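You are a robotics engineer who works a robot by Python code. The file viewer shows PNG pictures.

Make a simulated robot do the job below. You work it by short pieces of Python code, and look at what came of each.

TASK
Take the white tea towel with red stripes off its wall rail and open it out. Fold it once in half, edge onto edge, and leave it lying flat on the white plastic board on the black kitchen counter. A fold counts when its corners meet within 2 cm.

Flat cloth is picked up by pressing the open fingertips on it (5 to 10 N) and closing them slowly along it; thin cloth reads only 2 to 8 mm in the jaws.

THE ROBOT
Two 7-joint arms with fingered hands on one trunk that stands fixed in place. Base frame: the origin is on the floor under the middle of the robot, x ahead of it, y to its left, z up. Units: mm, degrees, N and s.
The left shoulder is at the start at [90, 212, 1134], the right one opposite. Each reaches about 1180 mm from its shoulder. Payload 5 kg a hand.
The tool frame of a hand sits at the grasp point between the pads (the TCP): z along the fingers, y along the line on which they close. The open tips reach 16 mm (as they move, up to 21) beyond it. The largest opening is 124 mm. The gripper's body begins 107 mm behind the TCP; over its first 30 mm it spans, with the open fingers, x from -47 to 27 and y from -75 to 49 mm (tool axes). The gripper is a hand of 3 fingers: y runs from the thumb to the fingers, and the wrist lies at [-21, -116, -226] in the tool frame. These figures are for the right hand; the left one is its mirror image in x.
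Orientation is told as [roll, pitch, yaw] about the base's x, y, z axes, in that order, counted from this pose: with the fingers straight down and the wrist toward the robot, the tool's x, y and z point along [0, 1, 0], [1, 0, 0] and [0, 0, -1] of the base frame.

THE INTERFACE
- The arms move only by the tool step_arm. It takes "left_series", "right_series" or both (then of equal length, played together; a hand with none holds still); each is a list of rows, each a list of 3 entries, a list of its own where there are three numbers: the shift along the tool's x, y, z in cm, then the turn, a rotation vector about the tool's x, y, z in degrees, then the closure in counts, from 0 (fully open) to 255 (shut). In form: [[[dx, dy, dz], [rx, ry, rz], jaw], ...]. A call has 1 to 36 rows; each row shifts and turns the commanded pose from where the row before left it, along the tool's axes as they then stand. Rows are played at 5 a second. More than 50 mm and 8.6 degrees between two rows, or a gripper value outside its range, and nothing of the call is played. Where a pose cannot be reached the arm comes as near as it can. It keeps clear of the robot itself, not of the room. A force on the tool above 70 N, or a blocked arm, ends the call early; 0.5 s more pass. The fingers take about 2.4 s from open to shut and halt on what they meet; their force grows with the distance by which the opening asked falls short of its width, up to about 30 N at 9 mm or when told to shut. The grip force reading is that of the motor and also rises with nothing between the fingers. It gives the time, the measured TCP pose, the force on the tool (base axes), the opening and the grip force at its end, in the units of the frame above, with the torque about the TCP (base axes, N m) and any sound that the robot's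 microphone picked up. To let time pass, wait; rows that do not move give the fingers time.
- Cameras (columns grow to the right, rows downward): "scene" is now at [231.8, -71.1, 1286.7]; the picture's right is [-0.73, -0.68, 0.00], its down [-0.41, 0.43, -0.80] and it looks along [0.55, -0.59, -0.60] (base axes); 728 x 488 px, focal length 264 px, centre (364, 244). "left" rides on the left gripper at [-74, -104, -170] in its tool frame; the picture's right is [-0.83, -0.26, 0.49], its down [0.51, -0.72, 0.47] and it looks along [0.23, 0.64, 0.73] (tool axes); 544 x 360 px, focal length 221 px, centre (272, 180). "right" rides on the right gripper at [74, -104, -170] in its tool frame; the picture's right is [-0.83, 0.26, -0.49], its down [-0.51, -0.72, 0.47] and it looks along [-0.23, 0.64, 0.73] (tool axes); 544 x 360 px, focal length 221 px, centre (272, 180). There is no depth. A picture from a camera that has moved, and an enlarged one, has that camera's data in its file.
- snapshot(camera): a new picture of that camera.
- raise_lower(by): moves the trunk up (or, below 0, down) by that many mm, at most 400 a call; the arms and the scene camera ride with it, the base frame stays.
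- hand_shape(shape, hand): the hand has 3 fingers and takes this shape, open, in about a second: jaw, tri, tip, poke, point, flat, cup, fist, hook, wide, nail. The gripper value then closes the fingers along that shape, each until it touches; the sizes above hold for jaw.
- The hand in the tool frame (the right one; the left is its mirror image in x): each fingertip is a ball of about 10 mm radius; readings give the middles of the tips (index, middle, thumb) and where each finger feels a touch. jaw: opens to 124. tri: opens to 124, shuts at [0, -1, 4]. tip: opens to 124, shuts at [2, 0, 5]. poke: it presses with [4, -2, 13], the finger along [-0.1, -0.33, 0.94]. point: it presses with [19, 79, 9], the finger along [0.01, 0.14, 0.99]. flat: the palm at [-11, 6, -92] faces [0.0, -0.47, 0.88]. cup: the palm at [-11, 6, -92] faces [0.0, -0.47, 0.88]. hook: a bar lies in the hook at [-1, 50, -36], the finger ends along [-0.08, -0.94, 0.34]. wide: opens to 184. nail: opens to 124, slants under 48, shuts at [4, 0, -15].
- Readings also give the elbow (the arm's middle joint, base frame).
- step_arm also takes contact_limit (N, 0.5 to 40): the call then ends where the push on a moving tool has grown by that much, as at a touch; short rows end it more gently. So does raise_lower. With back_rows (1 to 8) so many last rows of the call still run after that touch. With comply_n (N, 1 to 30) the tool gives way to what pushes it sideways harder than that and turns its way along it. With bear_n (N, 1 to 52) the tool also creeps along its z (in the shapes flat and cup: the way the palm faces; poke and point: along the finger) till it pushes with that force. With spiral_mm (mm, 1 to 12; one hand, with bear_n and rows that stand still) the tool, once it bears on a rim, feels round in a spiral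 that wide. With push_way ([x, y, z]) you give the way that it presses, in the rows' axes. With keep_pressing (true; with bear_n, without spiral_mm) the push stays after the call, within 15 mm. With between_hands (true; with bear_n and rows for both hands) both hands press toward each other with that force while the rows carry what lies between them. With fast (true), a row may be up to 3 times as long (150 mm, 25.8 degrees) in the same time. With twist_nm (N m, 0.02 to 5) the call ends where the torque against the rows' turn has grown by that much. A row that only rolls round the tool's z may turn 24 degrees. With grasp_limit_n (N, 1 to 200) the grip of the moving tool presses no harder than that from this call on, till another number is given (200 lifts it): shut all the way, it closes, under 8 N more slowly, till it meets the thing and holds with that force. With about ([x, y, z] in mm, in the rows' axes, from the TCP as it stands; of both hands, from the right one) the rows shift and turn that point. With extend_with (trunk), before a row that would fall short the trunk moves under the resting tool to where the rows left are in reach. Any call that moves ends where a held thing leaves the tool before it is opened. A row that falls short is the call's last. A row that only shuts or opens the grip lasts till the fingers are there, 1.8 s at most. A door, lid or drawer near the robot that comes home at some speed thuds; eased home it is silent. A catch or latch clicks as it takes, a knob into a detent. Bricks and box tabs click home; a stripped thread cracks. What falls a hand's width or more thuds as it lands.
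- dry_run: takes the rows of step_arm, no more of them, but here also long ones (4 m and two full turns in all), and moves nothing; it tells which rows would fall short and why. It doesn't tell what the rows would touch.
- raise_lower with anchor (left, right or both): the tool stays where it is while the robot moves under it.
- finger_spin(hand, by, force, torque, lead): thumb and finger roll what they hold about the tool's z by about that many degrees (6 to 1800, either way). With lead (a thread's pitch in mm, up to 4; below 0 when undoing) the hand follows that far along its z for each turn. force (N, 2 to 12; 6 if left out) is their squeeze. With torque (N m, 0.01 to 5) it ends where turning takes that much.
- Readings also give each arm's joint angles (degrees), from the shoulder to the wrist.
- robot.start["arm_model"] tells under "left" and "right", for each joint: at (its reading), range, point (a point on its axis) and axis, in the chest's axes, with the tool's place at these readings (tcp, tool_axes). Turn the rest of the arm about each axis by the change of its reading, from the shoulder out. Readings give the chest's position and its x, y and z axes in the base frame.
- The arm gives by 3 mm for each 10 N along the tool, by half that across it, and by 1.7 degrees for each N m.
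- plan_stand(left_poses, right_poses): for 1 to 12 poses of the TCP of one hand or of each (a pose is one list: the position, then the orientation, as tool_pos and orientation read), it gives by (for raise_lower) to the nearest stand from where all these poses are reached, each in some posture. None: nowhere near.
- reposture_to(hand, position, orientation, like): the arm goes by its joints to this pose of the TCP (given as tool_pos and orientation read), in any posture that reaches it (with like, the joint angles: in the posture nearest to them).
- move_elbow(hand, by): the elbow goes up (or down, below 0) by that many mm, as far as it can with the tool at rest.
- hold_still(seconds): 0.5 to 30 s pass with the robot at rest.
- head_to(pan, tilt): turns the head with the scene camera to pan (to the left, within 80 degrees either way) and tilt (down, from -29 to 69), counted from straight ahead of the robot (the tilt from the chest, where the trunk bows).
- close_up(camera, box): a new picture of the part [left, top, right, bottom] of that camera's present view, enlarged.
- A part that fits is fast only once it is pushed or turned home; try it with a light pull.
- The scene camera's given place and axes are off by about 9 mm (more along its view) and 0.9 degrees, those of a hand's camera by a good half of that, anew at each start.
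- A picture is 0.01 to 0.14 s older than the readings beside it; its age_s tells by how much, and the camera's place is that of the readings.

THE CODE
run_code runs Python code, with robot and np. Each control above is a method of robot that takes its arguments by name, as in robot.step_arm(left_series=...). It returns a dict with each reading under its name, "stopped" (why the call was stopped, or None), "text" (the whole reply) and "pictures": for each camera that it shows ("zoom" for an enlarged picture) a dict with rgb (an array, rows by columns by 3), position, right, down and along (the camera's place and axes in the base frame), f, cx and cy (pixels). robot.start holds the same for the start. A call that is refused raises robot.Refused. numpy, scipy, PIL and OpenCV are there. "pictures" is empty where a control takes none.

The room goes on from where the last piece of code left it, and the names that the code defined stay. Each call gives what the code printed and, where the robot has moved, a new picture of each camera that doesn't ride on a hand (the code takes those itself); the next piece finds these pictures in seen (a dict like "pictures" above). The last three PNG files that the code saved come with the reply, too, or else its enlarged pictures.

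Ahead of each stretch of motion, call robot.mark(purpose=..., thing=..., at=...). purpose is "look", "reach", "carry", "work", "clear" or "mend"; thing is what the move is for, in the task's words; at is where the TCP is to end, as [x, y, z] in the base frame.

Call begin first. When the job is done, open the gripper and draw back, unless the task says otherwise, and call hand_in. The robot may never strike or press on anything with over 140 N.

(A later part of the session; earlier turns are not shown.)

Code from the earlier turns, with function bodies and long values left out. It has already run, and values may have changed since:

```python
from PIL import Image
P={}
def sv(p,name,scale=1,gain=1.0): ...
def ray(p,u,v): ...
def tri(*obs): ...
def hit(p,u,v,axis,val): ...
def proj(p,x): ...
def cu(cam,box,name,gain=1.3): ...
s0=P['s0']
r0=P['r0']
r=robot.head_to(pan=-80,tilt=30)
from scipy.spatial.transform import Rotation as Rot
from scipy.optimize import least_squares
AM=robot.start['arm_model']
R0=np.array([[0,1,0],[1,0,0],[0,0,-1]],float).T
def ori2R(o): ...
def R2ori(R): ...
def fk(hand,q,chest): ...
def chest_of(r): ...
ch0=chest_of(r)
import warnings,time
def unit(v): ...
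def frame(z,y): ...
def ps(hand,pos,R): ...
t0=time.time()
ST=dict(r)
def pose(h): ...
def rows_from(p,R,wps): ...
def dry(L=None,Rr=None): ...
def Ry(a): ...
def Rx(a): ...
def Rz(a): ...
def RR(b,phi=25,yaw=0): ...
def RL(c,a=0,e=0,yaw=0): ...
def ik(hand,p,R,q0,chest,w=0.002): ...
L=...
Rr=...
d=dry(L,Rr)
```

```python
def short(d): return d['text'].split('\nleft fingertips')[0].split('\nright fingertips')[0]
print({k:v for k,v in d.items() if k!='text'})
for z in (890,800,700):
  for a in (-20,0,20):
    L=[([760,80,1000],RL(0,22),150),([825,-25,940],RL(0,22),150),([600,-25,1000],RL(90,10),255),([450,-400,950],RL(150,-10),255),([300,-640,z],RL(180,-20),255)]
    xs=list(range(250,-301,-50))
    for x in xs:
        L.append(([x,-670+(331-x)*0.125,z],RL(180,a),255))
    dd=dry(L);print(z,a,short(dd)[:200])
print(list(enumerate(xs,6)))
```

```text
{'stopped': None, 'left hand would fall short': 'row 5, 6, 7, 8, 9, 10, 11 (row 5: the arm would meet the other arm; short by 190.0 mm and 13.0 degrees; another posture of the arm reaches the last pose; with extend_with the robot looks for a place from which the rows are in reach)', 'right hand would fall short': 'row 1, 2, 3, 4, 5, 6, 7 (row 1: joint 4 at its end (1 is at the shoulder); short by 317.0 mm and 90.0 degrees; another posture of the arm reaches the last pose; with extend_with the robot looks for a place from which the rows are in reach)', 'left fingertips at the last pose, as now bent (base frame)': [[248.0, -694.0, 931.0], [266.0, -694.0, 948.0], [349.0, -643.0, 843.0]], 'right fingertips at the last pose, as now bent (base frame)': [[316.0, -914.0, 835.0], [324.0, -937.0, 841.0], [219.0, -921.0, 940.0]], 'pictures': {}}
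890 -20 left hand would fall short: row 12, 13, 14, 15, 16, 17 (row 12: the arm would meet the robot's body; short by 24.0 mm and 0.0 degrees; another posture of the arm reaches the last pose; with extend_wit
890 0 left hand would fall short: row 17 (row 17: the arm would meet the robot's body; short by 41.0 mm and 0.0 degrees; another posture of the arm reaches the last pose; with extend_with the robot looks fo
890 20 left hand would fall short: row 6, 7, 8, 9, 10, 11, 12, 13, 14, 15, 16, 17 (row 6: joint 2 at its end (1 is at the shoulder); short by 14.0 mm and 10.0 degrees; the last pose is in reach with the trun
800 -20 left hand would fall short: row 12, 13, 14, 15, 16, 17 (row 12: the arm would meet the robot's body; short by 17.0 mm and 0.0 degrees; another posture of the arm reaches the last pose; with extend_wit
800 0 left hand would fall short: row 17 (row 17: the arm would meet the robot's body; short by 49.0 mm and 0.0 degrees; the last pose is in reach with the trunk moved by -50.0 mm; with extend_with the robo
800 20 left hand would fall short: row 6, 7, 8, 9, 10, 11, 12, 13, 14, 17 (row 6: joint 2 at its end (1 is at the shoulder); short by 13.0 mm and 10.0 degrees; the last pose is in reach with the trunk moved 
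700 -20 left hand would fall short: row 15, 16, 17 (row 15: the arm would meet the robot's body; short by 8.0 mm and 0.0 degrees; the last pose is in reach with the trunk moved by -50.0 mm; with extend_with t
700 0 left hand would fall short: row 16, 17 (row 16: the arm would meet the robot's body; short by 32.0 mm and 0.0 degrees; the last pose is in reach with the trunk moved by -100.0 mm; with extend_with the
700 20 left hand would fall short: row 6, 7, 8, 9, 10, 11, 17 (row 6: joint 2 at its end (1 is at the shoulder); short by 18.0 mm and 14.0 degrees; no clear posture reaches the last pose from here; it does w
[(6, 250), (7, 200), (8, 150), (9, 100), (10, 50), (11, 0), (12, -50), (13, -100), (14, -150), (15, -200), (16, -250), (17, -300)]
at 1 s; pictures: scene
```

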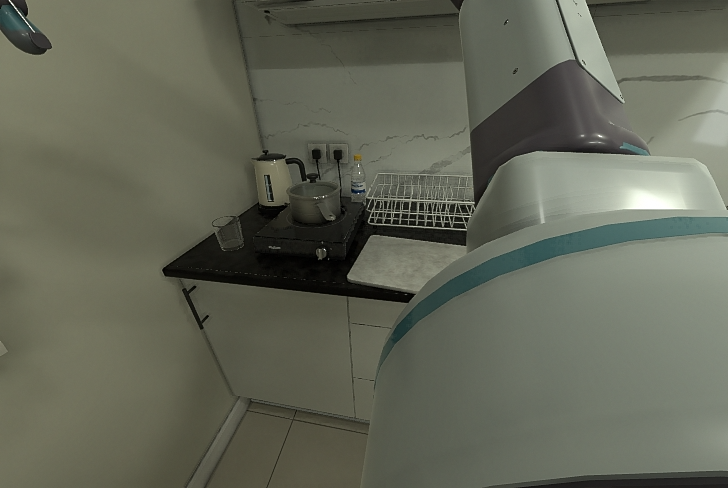

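```python
from scipy.spatial.transform import Slerp
def RRp(b,phi=25,yaw=0): return RR(b,phi,yaw)
for name,W in {
 'a':[([650,-320,1200],RR(-30,5),50),([700,-310,1050],RR(-60,10),100),([730,-300,950],RR(-90,15),150),([760,-290,890],RR(-115,20),170),([800,-285,870],RR(-135,25),170),([835,-280,935],RR(-135,25),170)],
 'b':[([650,-320,1100],RR(-10,5),50),([650,-310,900],RR(-40,10),100),([700,-300,800],RR(-80,15),150),([760,-290,830],RR(-115,20),170),([800,-285,870],RR(-135,25),170),([835,-280,935],RR(-135,25),170)],
 'c':[([720,-320,1300],RR(-45,5),50),([760,-310,1250],RR(-80,10),100),([740,-300,1100],RR(-105,15),150),([740,-290,950],RR(-125,20),170),([800,-285,870],RR(-135,25),170),([835,-280,935],RR(-135,25),170)],
 'd':[([650,-400,1200],RR(-30,5,-20),50),([700,-400,1050],RR(-60,10,-20),100),([730,-380,950],RR(-90,15,-20),150),([760,-330,890],RR(-115,20,-10),170),([800,-285,870],RR(-135,25),170),([835,-280,935],RR(-135,25),170)],
 'e':[([650,-280,1200],RR(-30,0,20),50),([700,-280,1050],RR(-60,0,30),100),([730,-280,950],RR(-90,0,30),150),([760,-280,890],RR(-115,10,10),170),([800,-285,870],RR(-135,25),170),([835,-280,935],RR(-135,25),170)],
}.items():
    dd=dry(None,W);print(name,dd['text'][:400])
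    q=np.array(ST['right_joint angles'])
    for p,R,j in W:
        q,e1,e2=ik('right',np.array(p,float),R,q,ch0);pts=fk('right',q,ch0)[2]
        print('   ',p,q.round(),round(e1,1),round(e2,1),'elb',pts[3].round(),'wr',pts[5].round())
```

```text
a right hand would fall short: row 4, 5, 6 (row 4: joint 1, 6 at its end (1 is at the shoulder); short by 44.0 mm and 16.0 degrees; another posture of the arm reaches the last pose; with extend_with the robot looks for a place from which the rows are in reach)
right fingertips at the last pose, as now bent (base frame): [[791.0, -274.0, 991.0], [783.0, -297.0, 985.0], [888.0, -281.0, 886.0]]
    [650, -320, 1200] [ 28. 112.  29. 135.  58. -59.  71.] 0.0 0.0 elb [ 140. -650. 1322.] wr [ 436. -322. 1338.]
    [700, -310, 1050] [-11. 114.  27. 142. -19. -80. 113.] 0.0 0.0 elb [ 260. -643. 1257.] wr [ 447. -292. 1063.]
    [730, -300, 950] [ -51.  128.   39.  121.  -54. -115.  123.] 0.0 0.0 elb [ 407. -573. 1134.] wr [ 507. -262.  834.]
    [760, -290, 890] [ -66.  131.   51.  103.  -70. -115.  127.] 27.4 14.4 elb [ 418. -554. 1054.] wr [ 581. -282.  745.]
    [800, -285, 870] [ -66.  136.   51.   92.  -72. -115.  132.] 57.6 30.2 elb [ 443. -527. 1050.] wr [ 649. -295.  734.]
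    [835, -280, 935] [ -66.  138.   58.   88.  -71. -115.  131.] 44.4 23.3 elb [ 456. -511. 1051.] wr [ 701. -270.  771.]
b right hand would fall short: row 4, 5, 6 (row 4: joint 1, 6 at its end (1 is at the shoulder); short by 64.0 mm and 34.0 degrees; another posture of the arm reaches the last pose; with extend_with the robot looks for a place from which the rows are in reach)
right fingertips at the last pose, as now bent (base frame): [[791.0, -274.0, 991.0], [783.0, -297.0, 985.0], [888.0, -281.0, 886.0]]
    [650, -320, 1100] [ 23. 122.  22. 130.  74. -53.  65.] 0.0 0.0 elb [ 172. -611. 1387.] wr [ 497. -322. 1303.]
    [650, -310, 900] [-19. 115.  23. 143. -11. -77. 111.] 0.0 0.0 elb [ 280. -641. 1235.] wr [ 416. -292.  999.]
    [700, -300, 800] [ -66.  131.   41.  116.  -54. -115.  126.] 0.2 0.1 elb [ 411. -559. 1050.] wr [ 460. -263.  725.]
    [760, -290, 830] [ -66.  134.   45.  100.  -67. -115.  131.] 37.7 19.4 elb [ 430. -541. 1049.] wr [ 572. -295.  709.]
    [800, -285, 870] [ -66.  136.   51.   92.  -72. -115.  132.] 57.6 30.2 elb [ 443. -527. 1050.] wr [ 649. -295.  734.]
    [835, -280, 935] [ -66.  138.   58.   88.  -71. -115.  131.] 44.4 23.3 elb [ 456. -511. 1051.] wr [ 701. -270.  771.]
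c right hand would fall short: row 4, 5, 6 (row 4: joint 1, 6 at its end (1 is at the shoulder); short by 84.0 mm and 11.0 degrees; another posture of the arm reaches the last pose; with extend_with the robot looks for a place from which the rows are in reach)
right fingertips at the last pose, as now bent (base frame): [[791.0, -274.0, 991.0], [783.0, -297.0, 985.0], [888.0, -281.0, 886.0]]
    [720, -320, 1300] [ 21. 115.  38. 128.  44. -54.  78.] 0.0 0.0 elb [ 169. -637. 1342.] wr [ 478. -322. 1378.]
    [760, -310, 1250] [ -9. 114.  43. 133. -22. -77. 112.] 0.0 0.0 elb [ 260. -638. 1275.] wr [ 518. -292. 1175.]
    [740, -300, 1100] [ -41.  126.   42.  122.  -59. -115.  121.] 0.0 0.0 elb [ 389. -583. 1187.] wr [ 554. -262.  930.]
    [740, -290, 950] [ -66.  128.   56.  105.  -80. -115.  123.] 30.0 15.9 elb [ 398. -573. 1060.] wr [ 590. -288.  780.]
    [800, -285, 870] [ -66.  136.   51.   92.  -72. -115.  132.] 57.6 30.2 elb [ 443. -527. 1050.] wr [ 649. -295.  734.]
    [835, -280, 935] [ -66.  138.   58.   88.  -71. -115.  131.] 44.4 23.3 elb [ 456. -511. 1051.] wr [ 701. -270.  771.]
d right hand would fall short: row 3, 4, 5, 6 (row 3: joint 1, 6 at its end (1 is at the shoulder); short by 4.0 mm and 1.0 degrees; another posture of the arm reaches the last pose; with extend_with the robot looks for a place from which the rows are in reach)
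right fingertips at the last pose, as now bent (base frame): [[791.0, -273.0, 991.0], [783.0, -297.0, 985.0], [888.0, -281.0, 886.0]]
    [650, -400, 1200] [ 33. 117.  21. 134.  55. -71.  83.] 0.0 0.0 elb [ 127. -632. 1362.] wr [ 449. -329. 1338.]
    [700, -400, 1050] [ -4. 125.  16. 139.  -5. -97. 122.] 0.0 0.0 elb [ 292. -598. 1335.] wr [ 468. -296. 1063.]
    [730, -380, 950] [ -66.  121.   61.  118.  -54. -115.  109.] 2.5 1.3 elb [ 354. -608. 1070.] wr [ 531. -274.  838.]
    [760, -330, 890] [ -66.  128.   52.  103.  -68. -115.  122.] 32.6 17.1 elb [ 402. -569. 1057.] wr [ 583. -303.  752.]
    [800, -285, 870] [ -66.  136.   51.   92.  -72. -115.  132.] 57.6 30.2 elb [ 443. -527. 1050.] wr [ 649. -295.  734.]
    [835, -280, 935] [ -66.  138.   58.   88.  -71. -115.  131.] 44.4 23.3 elb [ 456. -511. 1051.] wr [ 701. -270.  771.]
e right hand would fall short: row 4, 5, 6 (row 4: joint 1, 6 at its end (1 is at the shoulder); short by 15.0 mm and 8.0 degrees; another posture of the arm reaches the last pose; with extend_with the robot looks for a place from which the rows are in reach)
right fingertips at the last pose, as now bent (base frame): [[791.0, -273.0, 991.0], [783.0, -297.0, 985.0], [888.0, -281.0, 886.0]]
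    [650, -280, 1200] [ 26. 104.  31. 131.  76. -41.  44.] 0.0 0.0 elb [ 139. -672. 1262.] wr [ 457. -373. 1337.]
    [700, -280, 1050] [ 35.  65.   3. 129.  43. -13.  28.] 0.0 0.0 elb [ 130. -647.  936.] wr [ 491. -425. 1062.]
    [730, -280, 950] [ 33.  44.  -8. 111.  28.  29.  21.] 0.0 0.0 elb [ 124. -540.  784.] wr [ 545. -411.  834.]
    [760, -280, 890] [38. 12. -3. 94. 19. 55. -4.] 0.0 0.0 elb [ 162. -312.  669.] wr [ 604. -289.  690.]
    [800, -285, 870] [ 54.  -1.   1.  66.  18.  88. -16.] 0.0 0.0 elb [ 292. -204.  698.] wr [ 731. -209.  637.]
    [835, -280, 935] [ 59.  -1.   1.  68.  18.  82. -18.] 0.0 0.0 elb [ 323. -201.  714.] wr [ 766. -204.  702.]
at 1 s; pictures: scene
```

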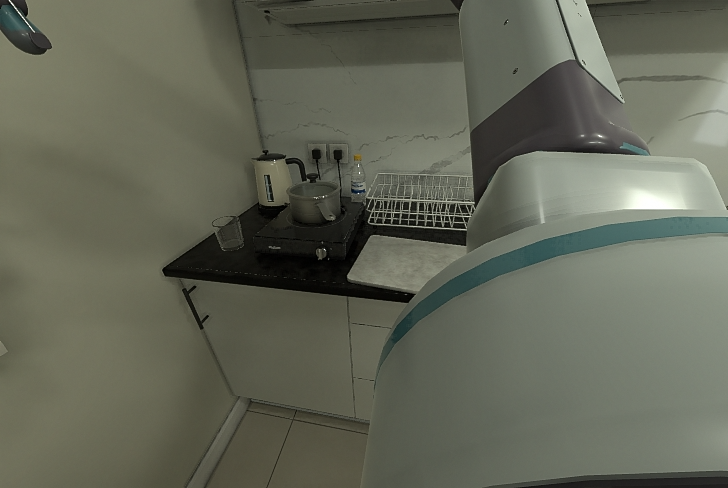

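```python
def boxd(p,lo,hi):
    lo=np.array(lo,float);hi=np.array(hi,float)
    d=np.maximum(lo-p,p-hi);return np.where((d>0).any(-1),np.linalg.norm(np.maximum(d,0),axis=-1),d.max(-1))
OBS={'counter':([-1500,-1300,0],[900,-635,850]),'handles':([-400,-660,200],[320,-615,790]),'hob':([355,-1080,850],[665,-755,925]),
 'pot':([385,-1040,900],[620,-770,1080]),'glass':([720,-850,850],[810,-750,950]),'rack':([-250,-1280,850],[340,-960,1030]),
 'wall':([893,-1300,0],[1000,1000,2500]),'frame':([875,130,0],[900,230,2200]),'cabinet':([-1500,-1300,1505],[700,-960,2300]),'towel':([812,-310,905],[860,-5,1160]),'rail':([820,-370,1125],[900,60,1165])}
def spheres(hand,q,chest,gap=40):
    t,R,pts=fk(hand,q,chest);S=[]
    for s in np.linspace(0.3,1,5):S.append((*(pts[1]+s*(pts[3]-pts[1])),62))
    for s in np.linspace(0.2,1,5):S.append((*(pts[3]+s*(pts[5]-pts[3])),52))
    m=1 if hand=='right' else -1
    g=gap/2+10
    for x,y,z,rad in [(-21,-116,-226,48),(-10,-50,-165,45),(-10,-13,-120,50),(74,-104,-170,30),(0,-g,3,11),(8,g,4,11),(-16,g,4,11),(0,-(g+60)/2-5,-55,18),(-4,(g+40)/2+10,-55,22)]:
        S.append((*(t+R@np.array([m*x,y,z])),rad))
    return np.array(S)
def clear(hand,q,chest,skip=(),gap=40):
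    S=spheres(hand,q,chest,gap);best=(1e9,None,None)
    for k,(lo,hi) in OBS.items():
        if k in skip: continue
        d=boxd(S[:,:3],lo,hi)-S[:,3];i=d.argmin()
        if d[i]<best[0]:best=(round(float(d[i])),k,int(i))
    return best
qs=np.array(ST['right_joint angles'])
def swivel_solutions(hand,p,R,chest,n=60,seed=0):
    rg=np.array(AM[hand]['range'],float);g=np.random.default_rng(seed);out=[]
    for k in range(n):
        q,e1,e2=ik(hand,np.array(p,float),R,g.uniform(rg[:,0],rg[:,1]),chest)
        if e1<1 and e2<0.5: out.append(q)
    return out
for p,R in [([770,-285,850],RR(-130,20)),([720,-285,900],RR(-110,15)),([700,-285,1000],RR(-90,10))]:
    res=[]
    for q in swivel_solutions('right',p,R,ch0):
        cs=[clear('right',qs+(q-qs)*s,ch0,gap=124) for s in np.linspace(0,1,21)]
        T=np.array([fk('right',qs+(q-qs)*s,ch0)[0] for s in np.linspace(0,1,21)])
        res.append((min(cs),q.round(),fk('right',q,ch0)[2][3].round(),round(np.linalg.norm(np.diff(T,axis=0),axis=1).sum())))
    res.sort(key=lambda a:-a[0][0]);print(p)
    for a in res[:6]:print('  ',a)
```

```text
[770, -285, 850]
   ((-2, 'counter', 9), array([ 72.,  35., -71.,  74.,  74., 114., -45.]), array([ 353., -459.,  816.]), 1011)
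   ((-3, 'counter', 4), array([ 70.,  34., -68.,  74.,  72., 112., -44.]), array([ 346., -455.,  808.]), 1011)
   ((-5, 'counter', 4), array([ 69.,  34., -66.,  74.,  71., 111., -44.]), array([ 341., -453.,  802.]), 1012)
   ((-16, 'counter', 4), array([ 58.,  28., -45.,  74.,  57., 100., -39.]), array([ 295., -412.,  748.]), 1023)
   ((-19, 'counter', 4), array([ 54.,  23., -35.,  74.,  50.,  95., -35.]), array([ 274., -382.,  724.]), 1036)
   ((-21, 'counter', 4), array([ 52.,  20., -28.,  74.,  44.,  92., -32.]), array([ 263., -358.,  710.]), 1047)
[720, -285, 900]
   ((34, 'counter', 4), array([ 84.,  53., -93., 104.,  90., 107., -60.]), array([ 333., -571.,  926.]), 724)
   ((-10, 'counter', 4), array([ 62.,  50., -64., 104.,  80.,  93., -59.]), array([ 263., -557.,  848.]), 707)
   ((-11, 'counter', 4), array([ 61.,  50., -63., 104.,  80.,  92., -58.]), array([ 259., -556.,  844.]), 707)
   ((-13, 'counter', 4), array([  60.,   49.,  -61.,  104., -101.,  -91.,  122.]), array([ 254., -553.,  838.]), 1166)
   ((-16, 'counter', 14), array([  74.,   52.,  -80.,  104.,  -94., -101.,  120.]), array([ 302., -569.,  892.]), 1196)
   ((-19, 'counter', 14), array([  85.,   53.,  -95.,  104.,  -89., -108.,  120.]), array([ 337., -570.,  931.]), 1216)
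[700, -285, 1000]
   ((69, 'pot', 16), array([ 85.,  67., -84., 129., -70., -86., 109.]), array([ 264., -639., 1000.]), 943)
   ((66, 'counter', 4), array([ 77.,  67., -74., 129., -71., -83., 108.]), array([ 250., -637.,  978.]), 921)
   ((38, 'rail', 16), array([ 79.,  67., -76., 129., 109.,  83., -71.]), array([ 253., -638.,  982.]), 447)
   ((37, 'rail', 16), array([ 90.,  67., -89., 129., 111.,  88., -70.]), array([ 273., -639., 1013.]), 459)
   ((26, 'counter', 4), array([ 64.,  64., -59., 129., 107.,  77., -74.]), array([ 225., -629.,  938.]), 433)
   ((25, 'pot', 16), array([ 105.,   67., -106.,  129.,  -67.,  -94.,  113.]), array([ 298., -637., 1052.]), 993)
at 1 s; pictures: none, as the robot has not moved
```

```python
def chest_est(by):
    pit=33.8*(1-by/260); return np.array([74*(1-by/300),0,1144+by]),Ry(pit)
def armgap(qL,qR,chest):
    A=spheres('left',qL,chest);B=spheres('right',qR,chest)
    sh=fk('right',qR,chest)[2][1];B=np.vstack([B,[*sh,85]])
    D=np.linalg.norm(A[:,None,:3]-B[None,:,:3],axis=-1)-A[:,None,3]-B[None,:,3]
    i,j=np.unravel_index(D.argmin(),D.shape);return round(D.min()),int(i),int(j)
def dens(p,R,wps,step=40,ang=8):
    out=[]
    for q,Q,j in wps:
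        q=np.array(q,float);rv=Rot.from_matrix(R.T@Q).as_rotvec()
        n=int(max(1,np.ceil(np.linalg.norm(q-p)/step),np.ceil(np.degrees(np.linalg.norm(rv))/ang)))
        for k in range(1,n+1): out.append((p+(q-p)*k/n,R@Rot.from_rotvec(rv*k/n).as_matrix(),j,k==n))
        p,R=q,Q
    return out
def track(hand,q,wps,chest,verbose=True,skip=('towel',)):
    p,R,_=fk(hand,q,chest);Q=[];worst=(1e9,)
    for pp,RR_,j,last in dens(p,R,wps):
        q,e1,e2=ik(hand,pp,RR_,q,chest,w=0.01);c=clear(hand,q,chest,skip);worst=min(worst,c)
        if last:
            pts=fk(hand,q,chest)[2];Q.append(q)
            if verbose:print('  ',hand[0],pp.round(),q.round(),'err',round(e1),round(e2),'elb',pts[3].round(),'wr',pts[5].round(),worst)
            worst=(1e9,)
    return Q
L=[([760,80,1000],RL(0,22),150),
   ([825,-25,940],RL(0,22),150),
   ([640,-25,1100],RL(70,10),255),
   ([600,-25,1450],RL(130,0),255),
   ([450,-350,1400],RL(160,-5),255),
   ([300,-655,1345],RL(180,-10),255),
   ([180,-645,1210],RL(180,-5),255),
   ([60,-632,1080],RL(180,0),255),
   ([-60,-620,960],RL(180,0),255),
   ([-150,-608,895],RL(180,0),255),
   ([70,-635,1030],RL(190,-5),255),
   ([300,-665,890],RL(225,-20),255)]
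Rr=[([800,-285,870],RR(-125,20),150),
   ([825,-280,935],RR(-125,20),150),
   ([680,-280,1100],RR(-90,20),255),
   ([620,-280,1450],RR(-60,20),255),
   ([440,-605,1400],RR(-40,20),255),
   ([270,-910,1345],RR(-20,20),255),
   ([150,-900,1210],RR(-15,20),255),
   ([30,-887,1080],RR(-10,20),255),
   ([-90,-875,960],RR(0,20),255),
   ([-180,-863,895],RR(0,20),255),
   ([40,-890,1030],RR(20,20),255),
   ([270,-920,890],RR(45,20),255)]
for by in (0,110,200):
    ch=chest_est(by);print('by',by)
    QL=track('left',np.array(ST['left_joint angles']),L,ch)
    q0,e1,e2=ik('right',np.array([800,-285,870.]),RR(-125,20),np.array([60,20,-30,70,45,90,-30.]),ch)
    QR=track('right',q0,Rr,ch)
    print([armgap(a,b,ch) for a,b in zip(QL,QR)])
```

```text
.   74. -172.] err 94 77 elb [  67. -628.  896.] wr [ 308. -649. 1268.] (-15, 'counter', 4)
   r [ 150. -900. 1210.] [-54.  42. 123.  92. 112. -74. -46.] err 0 0 elb [-244. -555. 1141.] wr [ -19. -843. 1392.] (59, 'cabinet', 9)
   r [  30. -887. 1080.] [-45.  30. 112.  96. 111. -76. -59.] err 0 0 elb [-301. -481. 1069.] wr [-122. -830. 1276.] (69, 'rack', 16)
   r [ -90. -875.  960.] [-42.  21. 104.  95. 105. -79. -72.] err 0 0 elb [-331. -418. 1034.] wr [-206. -818. 1179.] (51, 'rack', 16)
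   r [-180. -863.  895.] [-38.  16. 102.  89. 105. -81. -84.] err 0 0 elb [-339. -379. 1002.] wr [-296. -806. 1114.] (28, 'counter', 15)
   r [  40. -890. 1030.] [-58.  35. 107. 101.  95. -82. -53.] err 0 0 elb [-279. -517. 1152.] wr [   6. -833. 1276.] (43, 'rack', 16)
   r [ 270. -920.  890.] [-66.  68.  94.  91.  77. -85. -33.] err 0 0 elb [ -54. -668. 1161.] wr [ 343. -863. 1127.] (-8, 'pot', 12)
[(320, 14, 12), (162, 14, 13), (131, 16, 13), (82, 16, 13), (-16, 15, 13), (17, 15, 9), (144, 8, 19), (72, 9, 19), (79, 9, 0), (82, 9, 1), (91, 9, 19), (138, 16, 13)]
by 110
   l [ 760.   80. 1000.] [  37.   39.  -30.  113. -164.   17.  -63.] err 0 0 elb [214. 497. 891.] wr [568. 246. 979.] (54, 'rail', 15)
   l [825. -25. 940.] [  42.   22.  -33.   98. -164.   14.  -76.] err 0 0 elb [264. 373. 842.] wr [633. 141. 919.] (25, 'wall', 18)
   l [ 640.  -25. 1100.] [  60.   31.  -28.  123. -109.   87.  -37.] err 0 0 elb [361. 442. 948.] wr [ 567.  177. 1237.] (45, 'wall', 18)
   l [ 600.  -25. 1450.] [ 95.  19. -21.  97. -57. 102.  23.] err 0 0 elb [ 516.  354. 1162.] wr [ 658.  201. 1553.] (121, 'frame', 13)
   l [ 450. -350. 1400.] [ 89.  -4. -40. 107. -75.  67.  56.] err 0 0 elb [ 521.  158. 1104.] wr [ 533. -115. 1453.] (137, 'frame', 13)
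   l [ 300. -655. 1345.] [106. -23. -73.  89. -75.  19.  72.] err 0 0 elb [ 493.   -7. 1233.] wr [ 375. -413. 1366.] (251, 'rail', 4)
   l [ 180. -645. 1210.] [105. -23. -90. 100. -91.   2.  87.] err 13 1 elb [ 491.   -8. 1211.] wr [ 284. -400. 1229.] (240, 'pot', 14)
   l [  60. -632. 1080.] [  54.  -23.  -90.  102. -110.   30.   63.] err 18 2 elb [308.  -8. 896.] wr [ 179. -389. 1083.] (204, 'counter', 13)
   l [ -60. -620.  960.] [  31.  -21.  -98.   97. -120.   34.   51.] err 0 0 elb [149.   8. 821.] wr [  56. -394.  981.] (92, 'counter', 15)
   l [-150. -608.  895.] [  25.  -19. -106.   93. -124.   26.   47.] err 0 0 elb [ 95.  26. 806.] wr [ -34. -382.  916.] (33, 'counter', 15)
   l [  70. -635. 1030.] [  35.  -22.  -85.   98. -113.   36.   57.] err 0 0 elb [187.  -4. 836.] wr [ 168. -400. 1034.] (49, 'counter', 15)
   l [ 300. -665.  890.] [ 32. -23. -66.  75. -83.  33.  46.] err 0 0 elb [173.  -5. 833.] wr [ 338. -413.  883.] (8, 'counter', 14)
   r [ 800. -285.  870.] [ 46.  16. -37.  51.  51. 101. -26.] err 0 0 elb [ 302. -326.  846.] wr [ 687. -228.  649.] (62, 'wall', 14)
   r [ 825. -280.  935.] [ 48.  18. -36.  59.  52.  94. -30.] err 0 0 elb [ 309. -342.  855.] wr [ 712. -223.  714.] (37, 'wall', 14)
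   r [ 680. -280. 1100.] [ 24.  36. -24. 127.  96.  55. -90.] err 0 0 elb [ 127. -484.  857.] wr [ 461. -223.  984.] (64, 'wall', 14)
   r [ 620. -280. 1450.] [  79.   19.  -13.  141.  164.  104. -172.] err 11 7 elb [ 475. -361. 1047.] wr [ 382. -188. 1444.] (63, 'counter', 4)
   r [ 440. -605. 1400.] [  59.   43.   14.  144.  164.  108. -172.] err 70 43 elb [ 312. -543. 1004.] wr [ 340. -368. 1409.] (117, 'counter', 4)
   r [ 270. -910. 1345.] [-66.  55. 123.  92. 103. -69. -36.] err 0 0 elb [-184. -621. 1247.] wr [  86. -853. 1511.] (43, 'counter', 4)
   r [ 150. -900. 1210.] [-57.  40. 110.  99. 105. -68. -47.] err 0 0 elb [-270. -547. 1179.] wr [ -19. -843. 1392.] (59, 'cabinet', 9)
   r [  30. -887. 1080.] [-51.  28. 101. 100. 104. -70. -61.] err 0 0 elb [-320. -466. 1118.] wr [-122. -830. 1276.] (69, 'rack', 16)
   r [ -90. -875.  960.] [-50.  20.  94.  96.  99. -72. -75.] err 0 0 elb [-345. -406. 1094.] wr [-206. -818. 1179.] (51, 'rack', 16)
   r [-180. -863.  895.] [-47.  15.  93.  89. 101. -74. -88.] err 0 0 elb [-350. -369. 1067.] wr [-296. -806. 1114.] (28, 'counter', 15)
   r [  40. -890. 1030.] [-62.  36.  94. 104.  85. -76. -51.] err 0 0 elb [-298. -520. 1198.] wr [   6. -833. 1276.] (43, 'rack', 16)
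   r [ 270. -920.  890.] [-66.  72.  73.  87.  72. -78. -30.] err 0 0 elb [ -47. -678. 1228.] wr [ 343. -863. 1127.] (-8, 'pot', 12)
[(320, 14, 12), (162, 14, 13), (131, 16, 13), (99, 16, 13), (-20, 15, 13), (160, 16, 13), (146, 8, 19), (128, 8, 19), (159, 16, 13), (156, 18, 6), (153, 16, 13), (138, 16, 13)]
by 200
   l [ 760.   80. 1000.] [  24.   35.  -33.  102. -164.    6.  -68.] err 0 0 elb [186. 470. 963.] wr [568. 246. 979.] (61, 'rail', 15)
   l [825. -25. 940.] [  30.   20.  -36.   85. -164.    2.  -77.] err 0 0 elb [247. 357. 931.] wr [633. 141. 919.] (25, 'wall', 18)
   l [ 640.  -25. 1100.] [  44.   35.  -35.  118. -111.   75.  -44.] err 0 0 elb [ 305.  469. 1032.] wr [ 567.  177. 1237.] (45, 'wall', 18)
   l [ 600.  -25. 1450.] [ 76.  25. -27. 100. -58.  98.  14.] err 0 0 elb [ 466.  397. 1205.] wr [ 658.  201. 1553.] (121, 'frame', 13)
   l [ 450. -350. 1400.] [ 70.   1. -46. 108. -74.  64.  48.] err 0 0 elb [ 481.  197. 1143.] wr [ 533. -115. 1453.] (137, 'frame', 13)
   l [ 300. -655. 1345.] [ 78. -23. -73.  89. -82.  26.  64.] err 0 0 elb [ 449.   -7. 1205.] wr [ 375. -413. 1366.] (284, 'pot', 14)
   l [ 180. -645. 1210.] [ 68. -22. -87.  95. -88.  18.  62.] err 0 0 elb [ 416.   -3. 1127.] wr [ 276. -410. 1231.] (239, 'pot', 14)
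   l [  60. -632. 1080.] [  54.  -22. -100.   95.  -86.   15.   48.] err 0 0 elb [ 350.   -4. 1041.] wr [ 176. -406. 1101.] (203, 'counter', 13)
   l [ -60. -620.  960.] [  40.  -23. -113.   89.  -89.    8.   38.] err 0 0 elb [264.  -3. 973.] wr [  56. -394.  981.] (92, 'counter', 15)
   l [-150. -608.  895.] [  27.  -21. -117.   83.  -86.    8.   23.] err 0 0 elb [171.  10. 925.] wr [ -34. -382.  916.] (33, 'counter', 15)
   l [  70. -635. 1030.] [ 42. -19. -98.  91. -78.  14.  36.] err 0 0 elb [288.  22. 974.] wr [ 168. -400. 1034.] (49, 'counter', 15)
   l [ 300. -665.  890.] [ 26. -22. -70.  61. -54.  34.  21.] err 0 0 elb [190.   1. 936.] wr [ 338. -413.  883.] (8, 'counter', 14)
   r [ 800. -285.  870.] [ 47.   4. -42.   9.  59. 114.  -7.] err 10 3 elb [ 370. -219.  989.] wr [ 670. -227.  663.] (70, 'wall', 14)
   r [ 825. -280.  935.] [ 46.   8. -43.  23.  57. 109. -15.] err 0 0 elb [ 363. -256.  985.] wr [ 712. -223.  714.] (37, 'wall', 14)
   r [ 680. -280. 1100.] [ 15.  40. -35. 116.  89.  65. -77.] err 0 0 elb [ 120. -506.  970.] wr [ 461. -223.  984.] (64, 'wall', 14)
   r [ 620. -280. 1450.] [  52.   18.  -10.  144.  164.   93. -172.] err 6 3 elb [ 388. -355. 1039.] wr [ 380. -204. 1455.] (113, 'counter', 4)
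   r [ 440. -605. 1400.] [  31.   38.   20.  144.  164.   96. -172.] err 69 39 elb [ 219. -516. 1014.] wr [ 342. -388. 1420.] (140, 'counter', 4)
   r [ 270. -910. 1345.] [-66.  53. 108.  97.  98. -64. -36.] err 0 0 elb [-207. -615. 1280.] wr [  86. -853. 1511.] (49, 'cabinet', 12)
   r [ 150. -900. 1210.] [-61.  38.  98. 102.  99. -63. -49.] err 0 0 elb [-287. -536. 1217.] wr [ -19. -843. 1392.] (59, 'cabinet', 9)
   r [  30. -887. 1080.] [-57.  26.  91. 101.  99. -65. -64.] err 0 0 elb [-330. -455. 1165.] wr [-122. -830. 1276.] (69, 'rack', 16)
   r [ -90. -875.  960.] [-57.  19.  85.  95.  95. -66. -78.] err 0 0 elb [-352. -401. 1148.] wr [-206. -818. 1179.] (51, 'rack', 16)
   r [-180. -863.  895.] [-54.  15.  85.  86.  98. -68. -92.] err 0 0 elb [-354. -367. 1125.] wr [-296. -806. 1114.] (28, 'counter', 15)
   r [  40. -890. 1030.] [-66.  36.  84. 104.  78. -72. -50.] err 0 0 elb [-306. -521. 1235.] wr [   6. -833. 1276.] (43, 'rack', 16)
   r [ 270. -920.  890.] [-65.  77.  51.  81.  71. -69. -27.] err 0 0 elb [ -26. -684. 1295.] wr [ 343. -863. 1127.] (-8, 'pot', 12)
[(315, 14, 12), (162, 14, 13), (131, 16, 13), (110, 16, 13), (-12, 15, 13), (160, 16, 13), (160, 16, 13), (161, 16, 13), (159, 16, 13), (159, 16, 13), (153, 16, 13), (138, 16, 13)]
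at 1 s; pictures: none, as the robot has not moved
```

```python
def upd(r):
    ST.update({k:v for k,v in r.items() if k not in('pictures','text')})
def show(r,hands=('left','right')):
    upd(r);print('t',r['clock'],'stopped',r['stopped'],'chest',r.get('chest position'))
    for h in hands:
        print(h,r[h+'_tool_pos'],r[h+'_orientation'],'F',r[h+'_force'],'w',r[h+'_gripper_width'],'gf',r[h+'_finger_force'],'\n    q',r[h+'_joint angles'],'elb',r[h+'_elbow'])
    for k in r:
        if any(s in k for s in('sound','touch','short','note','heard')):print(k,r[k])
robot.mark(purpose='reach',thing='tea towel',at=[825,-280,935])
r=robot.raise_lower(by=130,anchor='both');show(r)
r=robot.head_to(pan=-18,tilt=20);show(r);print(r['chest axes'],r['trunk travel left (down, up)'])
```

```text
t 4.0 stopped None chest [47.7, -0.6, 1269.9]
left [764.7, 189.8, 1354.3] [0.0, 0.1, 0.0] F [-0.2, -0.9, 0.1] w 123.5 gf 0.1 
    q [125.8, 43.3, -64.7, 97.1, -108.0, 98.5, -131.7] elb [429.7, 514.3, 1344.6]
right [577.8, -322.6, 1331.2] [0.1, 0.1, 0.0] F [-0.9, 0.3, 0.1] w 123.7 gf 0.1 
    q [24.2, 123.2, 24.8, 121.9, 104.2, -62.2, 46.1] elb [105.0, -603.3, 1535.7]
t 5.8 stopped None chest [47.7, -0.5, 1269.9]
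left [764.7, 190.4, 1355.0] [0.0, 0.0, 0.0] F [0.8, 0.6, -0.8] w 123.5 gf 0.0 
    q [125.9, 43.3, -64.7, 97.1, -108.0, 98.5, -131.7] elb [429.7, 514.3, 1344.6]
right [576.2, -323.2, 1333.0] [0.1, 0.1, 0.0] F [0.1, 0.0, 1.0] w 123.7 gf 0.0 
    q [24.3, 123.2, 24.8, 121.8, 104.3, -62.3, 46.1] elb [102.5, -603.1, 1536.5]
[[0.9049, 0.0, -0.4255], [0.0, 1.0, 0.0], [0.4255, 0.0, 0.9049]] [-455.0, 108.0]
at 6 s; pictures: scene
```

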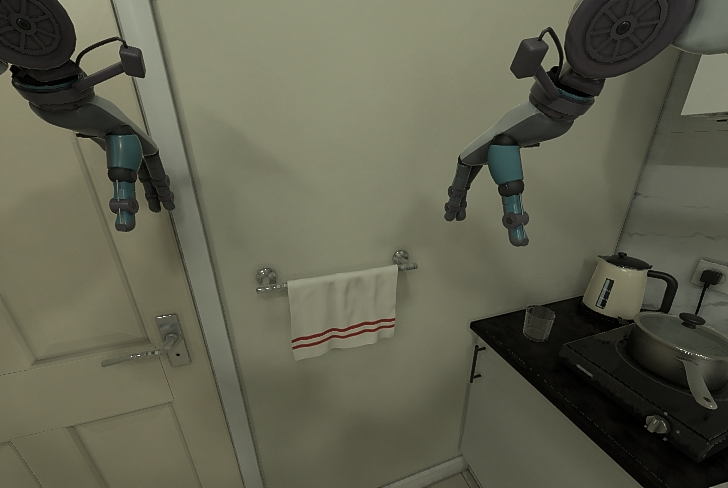

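```python
P['s2']=seen['scene'];s2=P['s2'];ch=chest_of(ST)
print({k:v for k,v in s2.items() if k!='rgb'})
cu('scene',[245,240,425,370],'z5',1.5)
def tips(h):
    p,R=pose(h);return [p+R@np.array(t) for t in ST[h+'_fingertips']]
from PIL import ImageDraw
def mark(p,name,pts,gain=1.6,rad=None,scale=1):
    a=np.clip(p['rgb'].astype(float)*gain,0,255).astype(np.uint8);im=Image.fromarray(a)
    if scale!=1: im=im.resize((int(im.width*scale),int(im.height*scale)),Image.LANCZOS)
    d=ImageDraw.Draw(im)
    for x in pts:
        u,v=proj(p,x)*scale;z=(np.array(x)-p['position'])@p['along']
        if z<=0: continue
        rr=rad*p['f']/z*scale if rad else 3
        d.ellipse([u-rr,v-rr,u+rr,v+rr],outline=(255,0,255))
    im.save(name)
TIPS2={h:tips(h) for h in('left','right')}
z=robot.close_up(camera='scene', box=[85,160,205,250])['pictures']['zoom'];P['z6']=z;mark(z,'z6.png',tips('left'),2,10)
z=robot.close_up(camera='scene', box=[425,175,545,265])['pictures']['zoom'];P['z7']=z;mark(z,'z7.png',tips('right'),2,10)
```

```text
{'position': array([ 226.5,  -32.5, 1455. ]), 'right': array([-0.3088, -0.9511,  0.    ]), 'down': array([-0.3251,  0.1055, -0.9398]), 'along': array([ 0.8939, -0.2902, -0.3418]), 'f': 264.1, 'cx': 364.0, 'cy': 244.0, 'age_s': 0.087}
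at 6 s; pictures: z5.png, z6.png, z7.png
```

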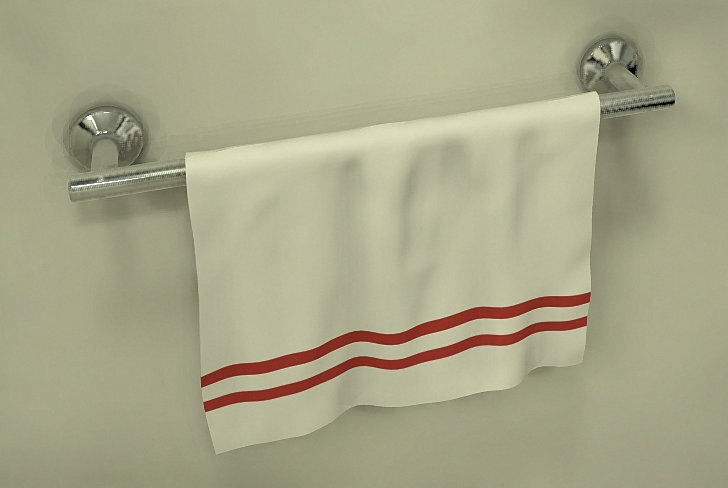

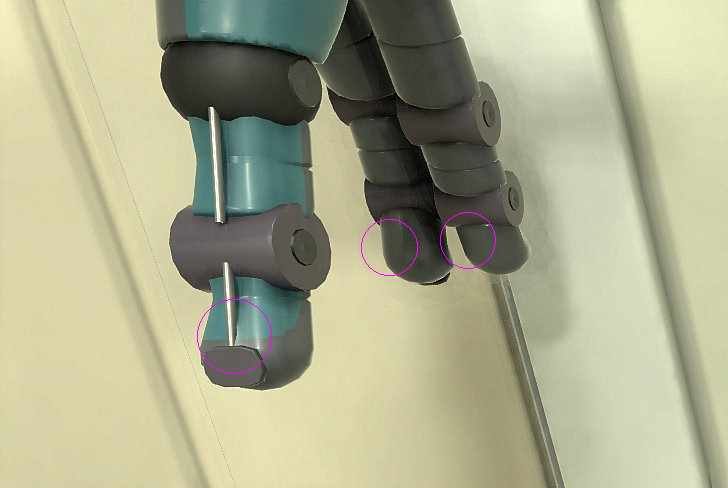

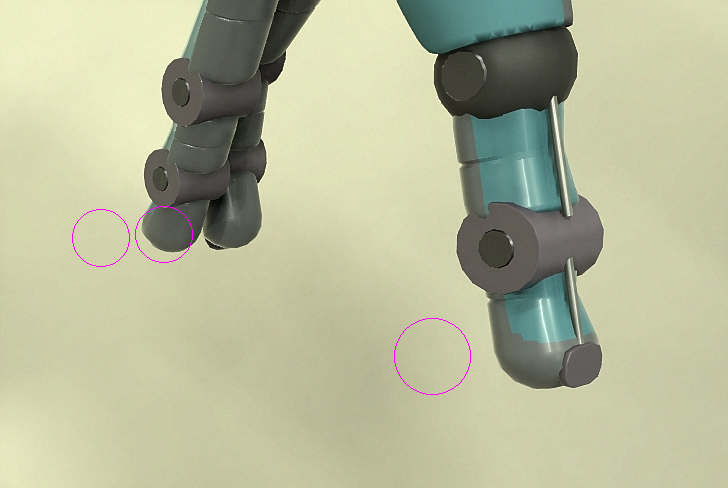

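```python
P['l2']=robot.snapshot(camera='left')['pictures']['left'];P['r2']=robot.snapshot(camera='right')['pictures']['right']
for h,k in(('left','l2'),('right','r2')): print(h,[proj(P[k],t).round(1) for t in tips(h)])
z=robot.close_up(camera='left', box=[200,135,360,345])['pictures']['zoom'];P['zl2']=z;mark(z,'zl2.png',tips('left'),1.8,10,2)
z=robot.close_up(camera='right', box=[190,130,350,340])['pictures']['zoom'];P['zr2']=z;mark(z,'zr2.png',tips('right'),1.8,10,2)
```

```text
left [array([258.9, 169.7]), array([242.7, 180.6]), array([290.7, 306.6])]
right [array([284.4, 171.4]), array([302., 183.]), array([252.7, 310.4])]
at 6 s; pictures: zl2.png, zr2.png
```

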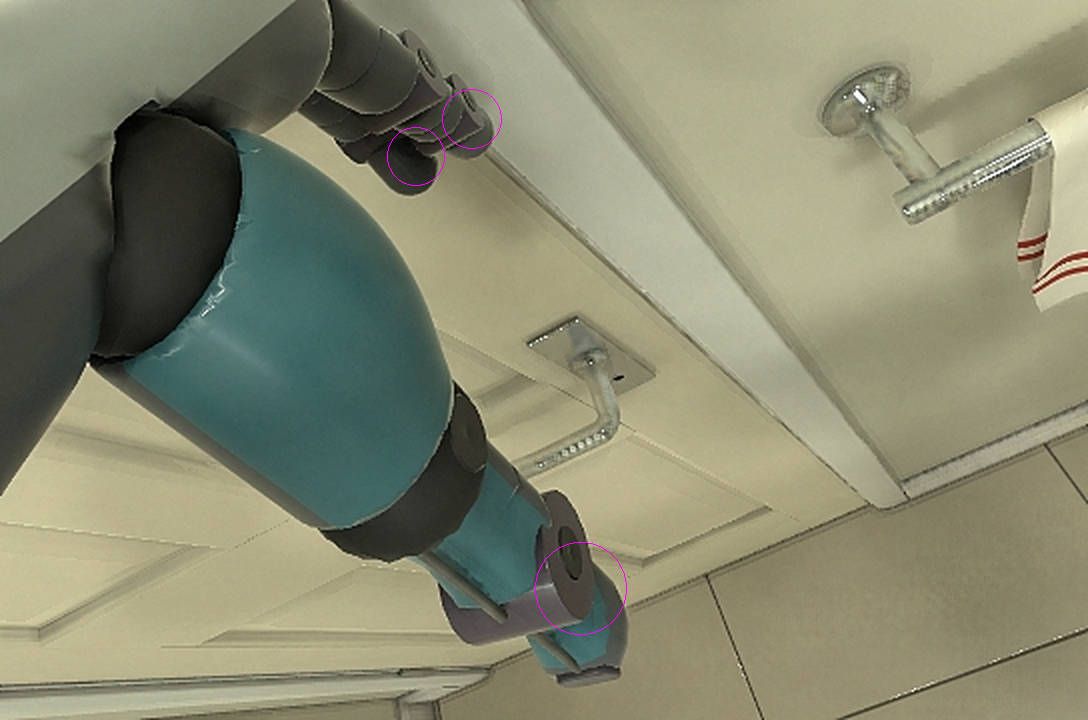

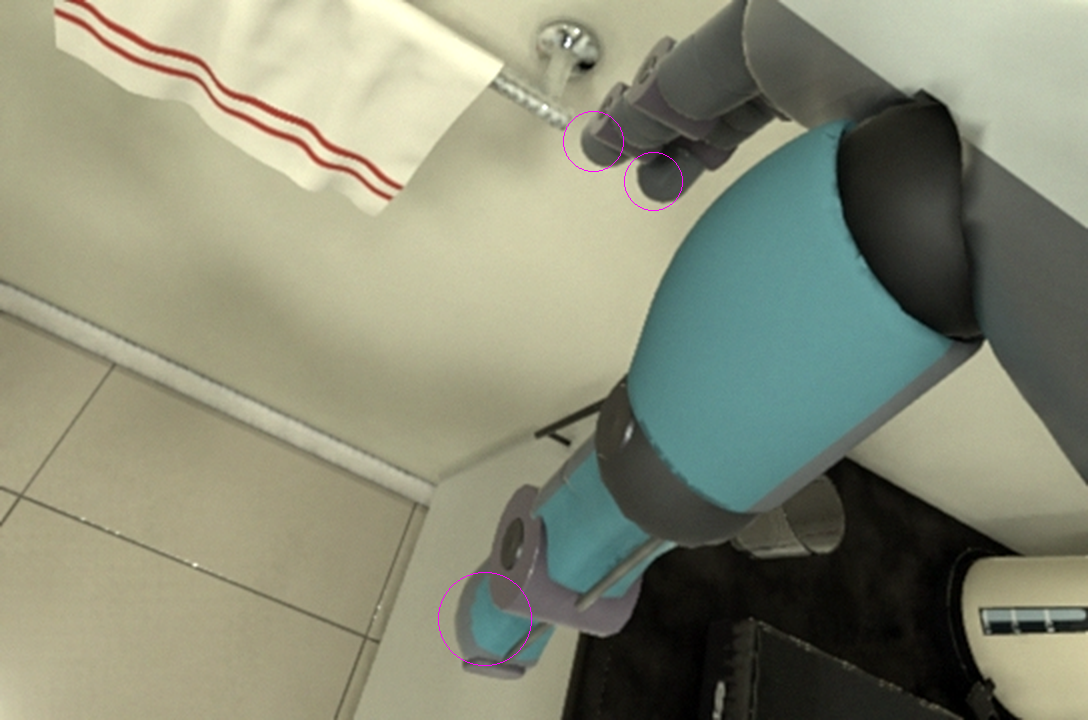

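```python
cu('scene',[460,240,728,460],'z8',1.8)
print(hit(s0,295,473,2,0),hit(r0,117,275,2,0),hit(s0,398,357,2,0),hit(s0,262,426,2,0),hit(P['zr2'],19/2,495/2,2,0),hit(P['zr2'],115/2,364/2,2,0),hit(P['zr2'],368/2,638/2,2,0))
im=Image.fromarray(np.clip(s0['rgb'][320:488,170:450]*1.7,0,255).astype(np.uint8)).resize((1120,672),Image.LANCZOS);im.save('crop.png')
```

```text
[ 615.8 -100.3    0. ] [647.8 -92.4   0. ] [ 616.1 -738.1    0. ] [846.9 -94.8   0. ] [649.5 -90.3   0. ] [880.9 -93.3   0. ] [ 650.6 -700.9    0. ]
at 6 s; pictures: z8.png, crop.png
```

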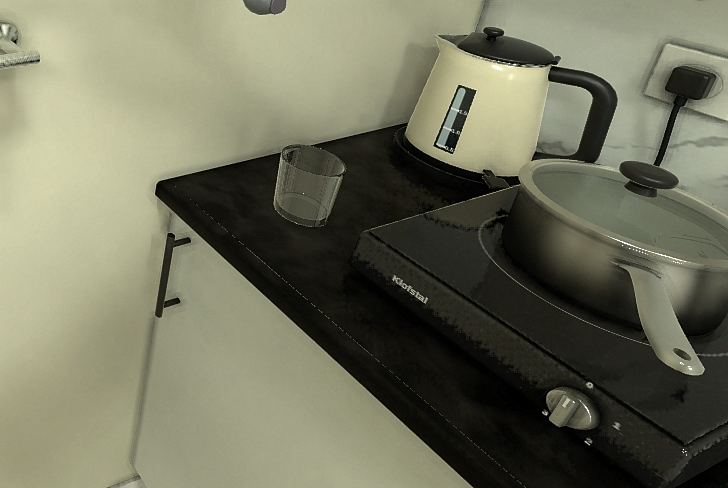

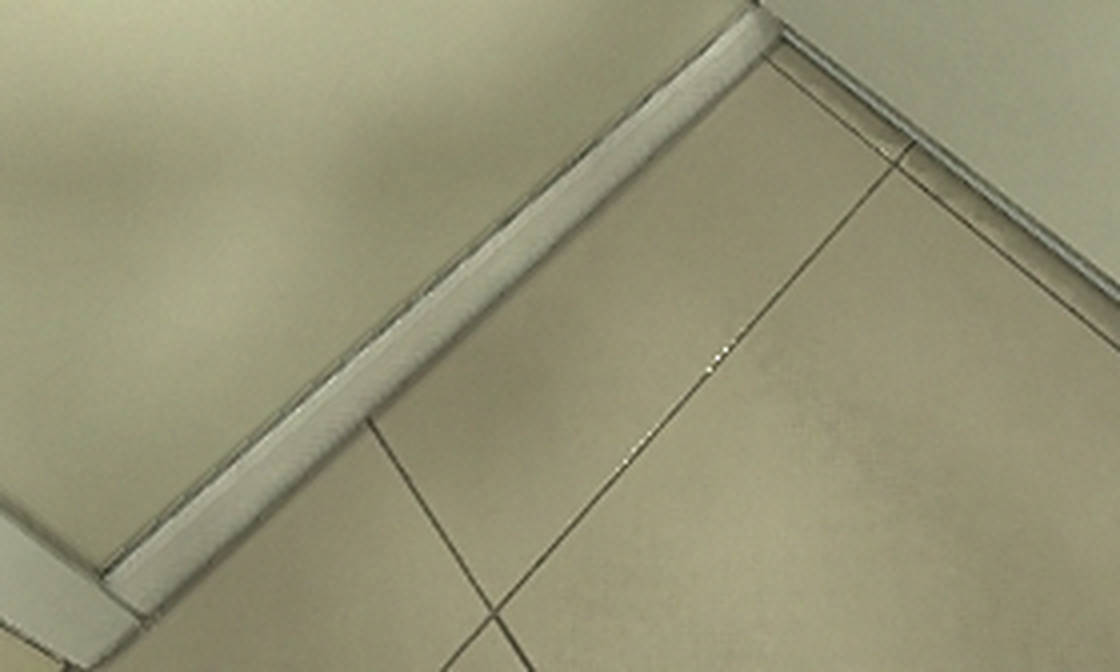

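```python
CAMOF={k:('left' if k.startswith(('l','zl')) else 'right' if k.startswith(('r','zr')) else 'scene') for k in P}
def apply(p,d):
    B=np.stack([p['right'],p['down'],p['along']],1);B2=B@Rot.from_rotvec(np.radians(d[3:])).as_matrix()
    q=dict(p);q['position']=np.array(p['position'])+B@d[:3];q['right'],q['down'],q['along']=B2.T;return q
c=lambda u,v:('s0',170+u/4,320+v/4)
FEAT={
'TL':[('z0',69,184),('zr0',153,104),('zl0',231,178),('z5',186,153)],
'TR':[('z0',513,101),('zr0',398,257),('z5',597,92),('zr2',251.5,32.5)],
'BL':[('z0',270,456),('zl1',226,297),('z5',216,454),('zr2',28,23.5),('zl2',520,155.5)],
'BR':[('z0',569,319),('zr2',188,108),('z5',583,363)],
'SLt':[('z0',214,397),('zr0',136,215),('z5',201,377),('zl1',219,256)],
'SLb':[('z0',237,425),('z5',205,412),('zl1',216,273),('zr2',27.5,7)],
'SRt':[('z0',558,266),('z5',590,292),('zr2',202,93)],
'SRb':[('z0',564,292),('z5',587,326),('zr2',195.5,101)],
'railR':[('z0',577,103),('z5',674,96),('zr0',436,292)],
'railL':[('z5',70,190),('zl0',134,246),('zr0',81,71)],
'roseL':[('z5',105,137),('zl0',105,165),('zr0',148,59)],
'roseR':[('z0',523,88),('z5',609,66),('zr0',436,247)],
'klof':[('z2',348,332),('zr1',168,305),('z8',410,289)],
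'gb':[('z2',363,200),('zr1',349,245),('z8',444,151)],
'gt':[('z2',380,118),('zr1',425,244),('z8',468,87)],
'hob':[('z2',300,287),('zr1',192,245),('z8',366,231)],
'cc':[('z2',80,310),('z8',158,183),('s1',164,268)],
'hdl':[('z2',112,477),('z8',159,316),('zr2',268.5,217.5)],
'pothole':[('z2',566,276),('z8',682,354),('z3',154,181)],
'lid':[('z2',531,139),('z8',648,173),('z3',96,51)],
'knob0':[('z2',497,354),('z8',589,385),('z3',128,269),('z1',138,106)],
'f1':[c(496,612),('zr2',9.5,247.5)],'f2':[c(370,418),('zr2',57.5,182)],'f3':[c(896,163),('zr2',184,319)],
}
KNOWN=[(TIPS2['right'][0],('z7',174,222),1.5),(TIPS2['right'][1],('z7',231,218),1.5),(TIPS2['right'][2],('z7',533,345),3),
(TIPS2['left'][0],('z6',497,244),1.5),(TIPS2['left'][1],('z6',417,250),1.5),(TIPS2['left'][2],('z6',270,345),3),
(TIPS2['right'][0],('zr2',305,69),1.5),(TIPS2['right'][1],('zr2',333,86),1.5),(TIPS2['left'][0],('zl2',232,65),1.5),(TIPS2['left'][1],('zl2',205,83),1.5)]
def bundle(FEAT,KNOWN,extra=None):
    names=list(FEAT);X0=np.array([tri(*[(P[k],u,v) for k,u,v in FEAT[n]])[0] for n in names])
    idx={'scene':0,'left':1,'right':2}
    def f(x):
        D=x[:18].reshape(3,6);X=x[18:].reshape(-1,3);res=[]
        res+=list(D[0]/[8,8,12,.7,.7,.7])+list(D[1]/[4,4,6,.45,.45,.45])+list(D[2]/[4,4,6,.45,.45,.45])
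        PP={}
        def cam(k):
            if k not in PP: PP[k]=apply(P[k],D[idx[CAMOF[k]]])
            return PP[k]
        def e(xx,k,u,v,s):
            p=cam(k);z=(xx-p['position'])@p['along'];return list((proj(p,xx)-[u,v])*z/p['f']/np.hypot(s,z*0.002))
        for n,xx in zip(names,X):
            for k,u,v in FEAT[n]:res+=e(xx,k,u,v,1.5)
            if n in('f1','f2','f3'):res.append(xx[2]/1.)
        for xx,(k,u,v),s in KNOWN:res+=e(xx,k,u,v,s)
        d=dict(zip(names,X))
        res+=[(d['railL'][2]-d['railR'][2])/1.5,(d['roseL'][2]-d['roseR'][2])/1.5]
        if extra: res+=extra(d)
        return np.array(res)
    s=least_squares(f,np.r_[np.zeros(18),X0.ravel()],loss='soft_l1')
    return s.x[:18].reshape(3,6),dict(zip(names,s.x[18:].reshape(-1,3))),s
CAMOF={k:('left' if k.startswith(('l','zl')) else 'right' if k.startswith(('r','zr')) else 'scene') for k in P}
D,X,s=bundle(FEAT,KNOWN);print(D.round(2),s.cost,np.abs(s.fun).max())
for k,v in X.items():print(k,v.round(1))
DM=dict(zip(('scene','left','right'),D))
def C(k): return apply(P[k],DM[CAMOF[k]])
for h in (850,860,870):
    print(h,'z1',[hit(C('z1'),u,v,2,h) for u,v in[(176,215),(280,123),(520,397),(727,287)]],'\n   z3',[hit(C('z3'),u,v,2,h) for u,v in[(205,385),(288,242),(435,428),(596,280)]])
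```

```text
[[-9.88  2.12 17.89  0.09 -1.01  0.65]
 [ 1.78 -1.72 -1.38  0.26  0.17  0.07]
 [-3.85  3.13 -1.5   0.38 -0.15  0.29]] 18.824833790156177 2.956090818837469
TL [ 834.   -15.2 1155.6]
TR [ 832.5 -297.4 1155.7]
BL [817.8 -10.8 930.3]
BR [ 823.6 -287.1  932.7]
SLt [818.1  -7.2 996. ]
SLb [820.1  -7.  966.1]
SRt [ 820.1 -290.5  998. ]
SRb [ 821.8 -289.6  966.7]
railR [ 829.8 -356.8 1144.4]
railL [ 829.3   53.7 1144.5]
roseL [ 894.8   34.4 1146.9]
roseR [ 894.5 -335.  1147.7]
klof [ 594.7 -740.5  882.7]
gb [  766.3 -1055.2   903.4]
gt [  768.  -1067.6  1012.3]
hob [ 661.6 -745.3  912.4]
cc [ 901.7 -631.   847.2]
hdl [ 854.5 -626.2  609.6]
pothole [ 398.7 -710.7 1014.4]
lid [ 522.8 -926.5 1054.1]
knob0 [ 442.9 -745.5  910.8]
f1 [653.  -80.4   0. ]
f2 [884.9 -81.2   0. ]
f3 [ 654.5 -686.3   -0. ]
850 z1 [array([ 355.2, -669.7,  850. ]), array([ 330.2, -931.4,  850. ]), array([  87.3, -626.6,  850. ]), array([ -33. , -889.4,  850. ])] 
   z3 [array([ 356.2, -667.9,  850. ]), array([ 328.2, -930.7,  850. ]), array([ 166.9, -643.3,  850. ]), array([  12.7, -896.3,  850. ])]
860 z1 [array([ 352.7, -655.6,  860. ]), array([ 328.3, -911.2,  860. ]), array([  91.1, -613.6,  860. ]), array([ -26.4, -870.2,  860. ])] 
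   z3 [array([ 352.5, -655.2,  860. ]), array([ 325.1, -912. ,  860. ]), array([ 167.6, -631.2,  860. ]), array([  16.9, -878.3,  860. ])]
870 z1 [array([ 350.2, -641.6,  870. ]), array([ 326.4, -891. ,  870. ]), array([  94.9, -600.6,  870. ]), array([ -19.7, -851. ,  870. ])] 
   z3 [array([ 348.8, -642.5,  870. ]), array([ 322.1, -893.3,  870. ]), array([ 168.2, -619.1,  870. ]), array([  21. , -860.4,  870. ])]
at 6 s; pictures: none, as the robot has not moved
```

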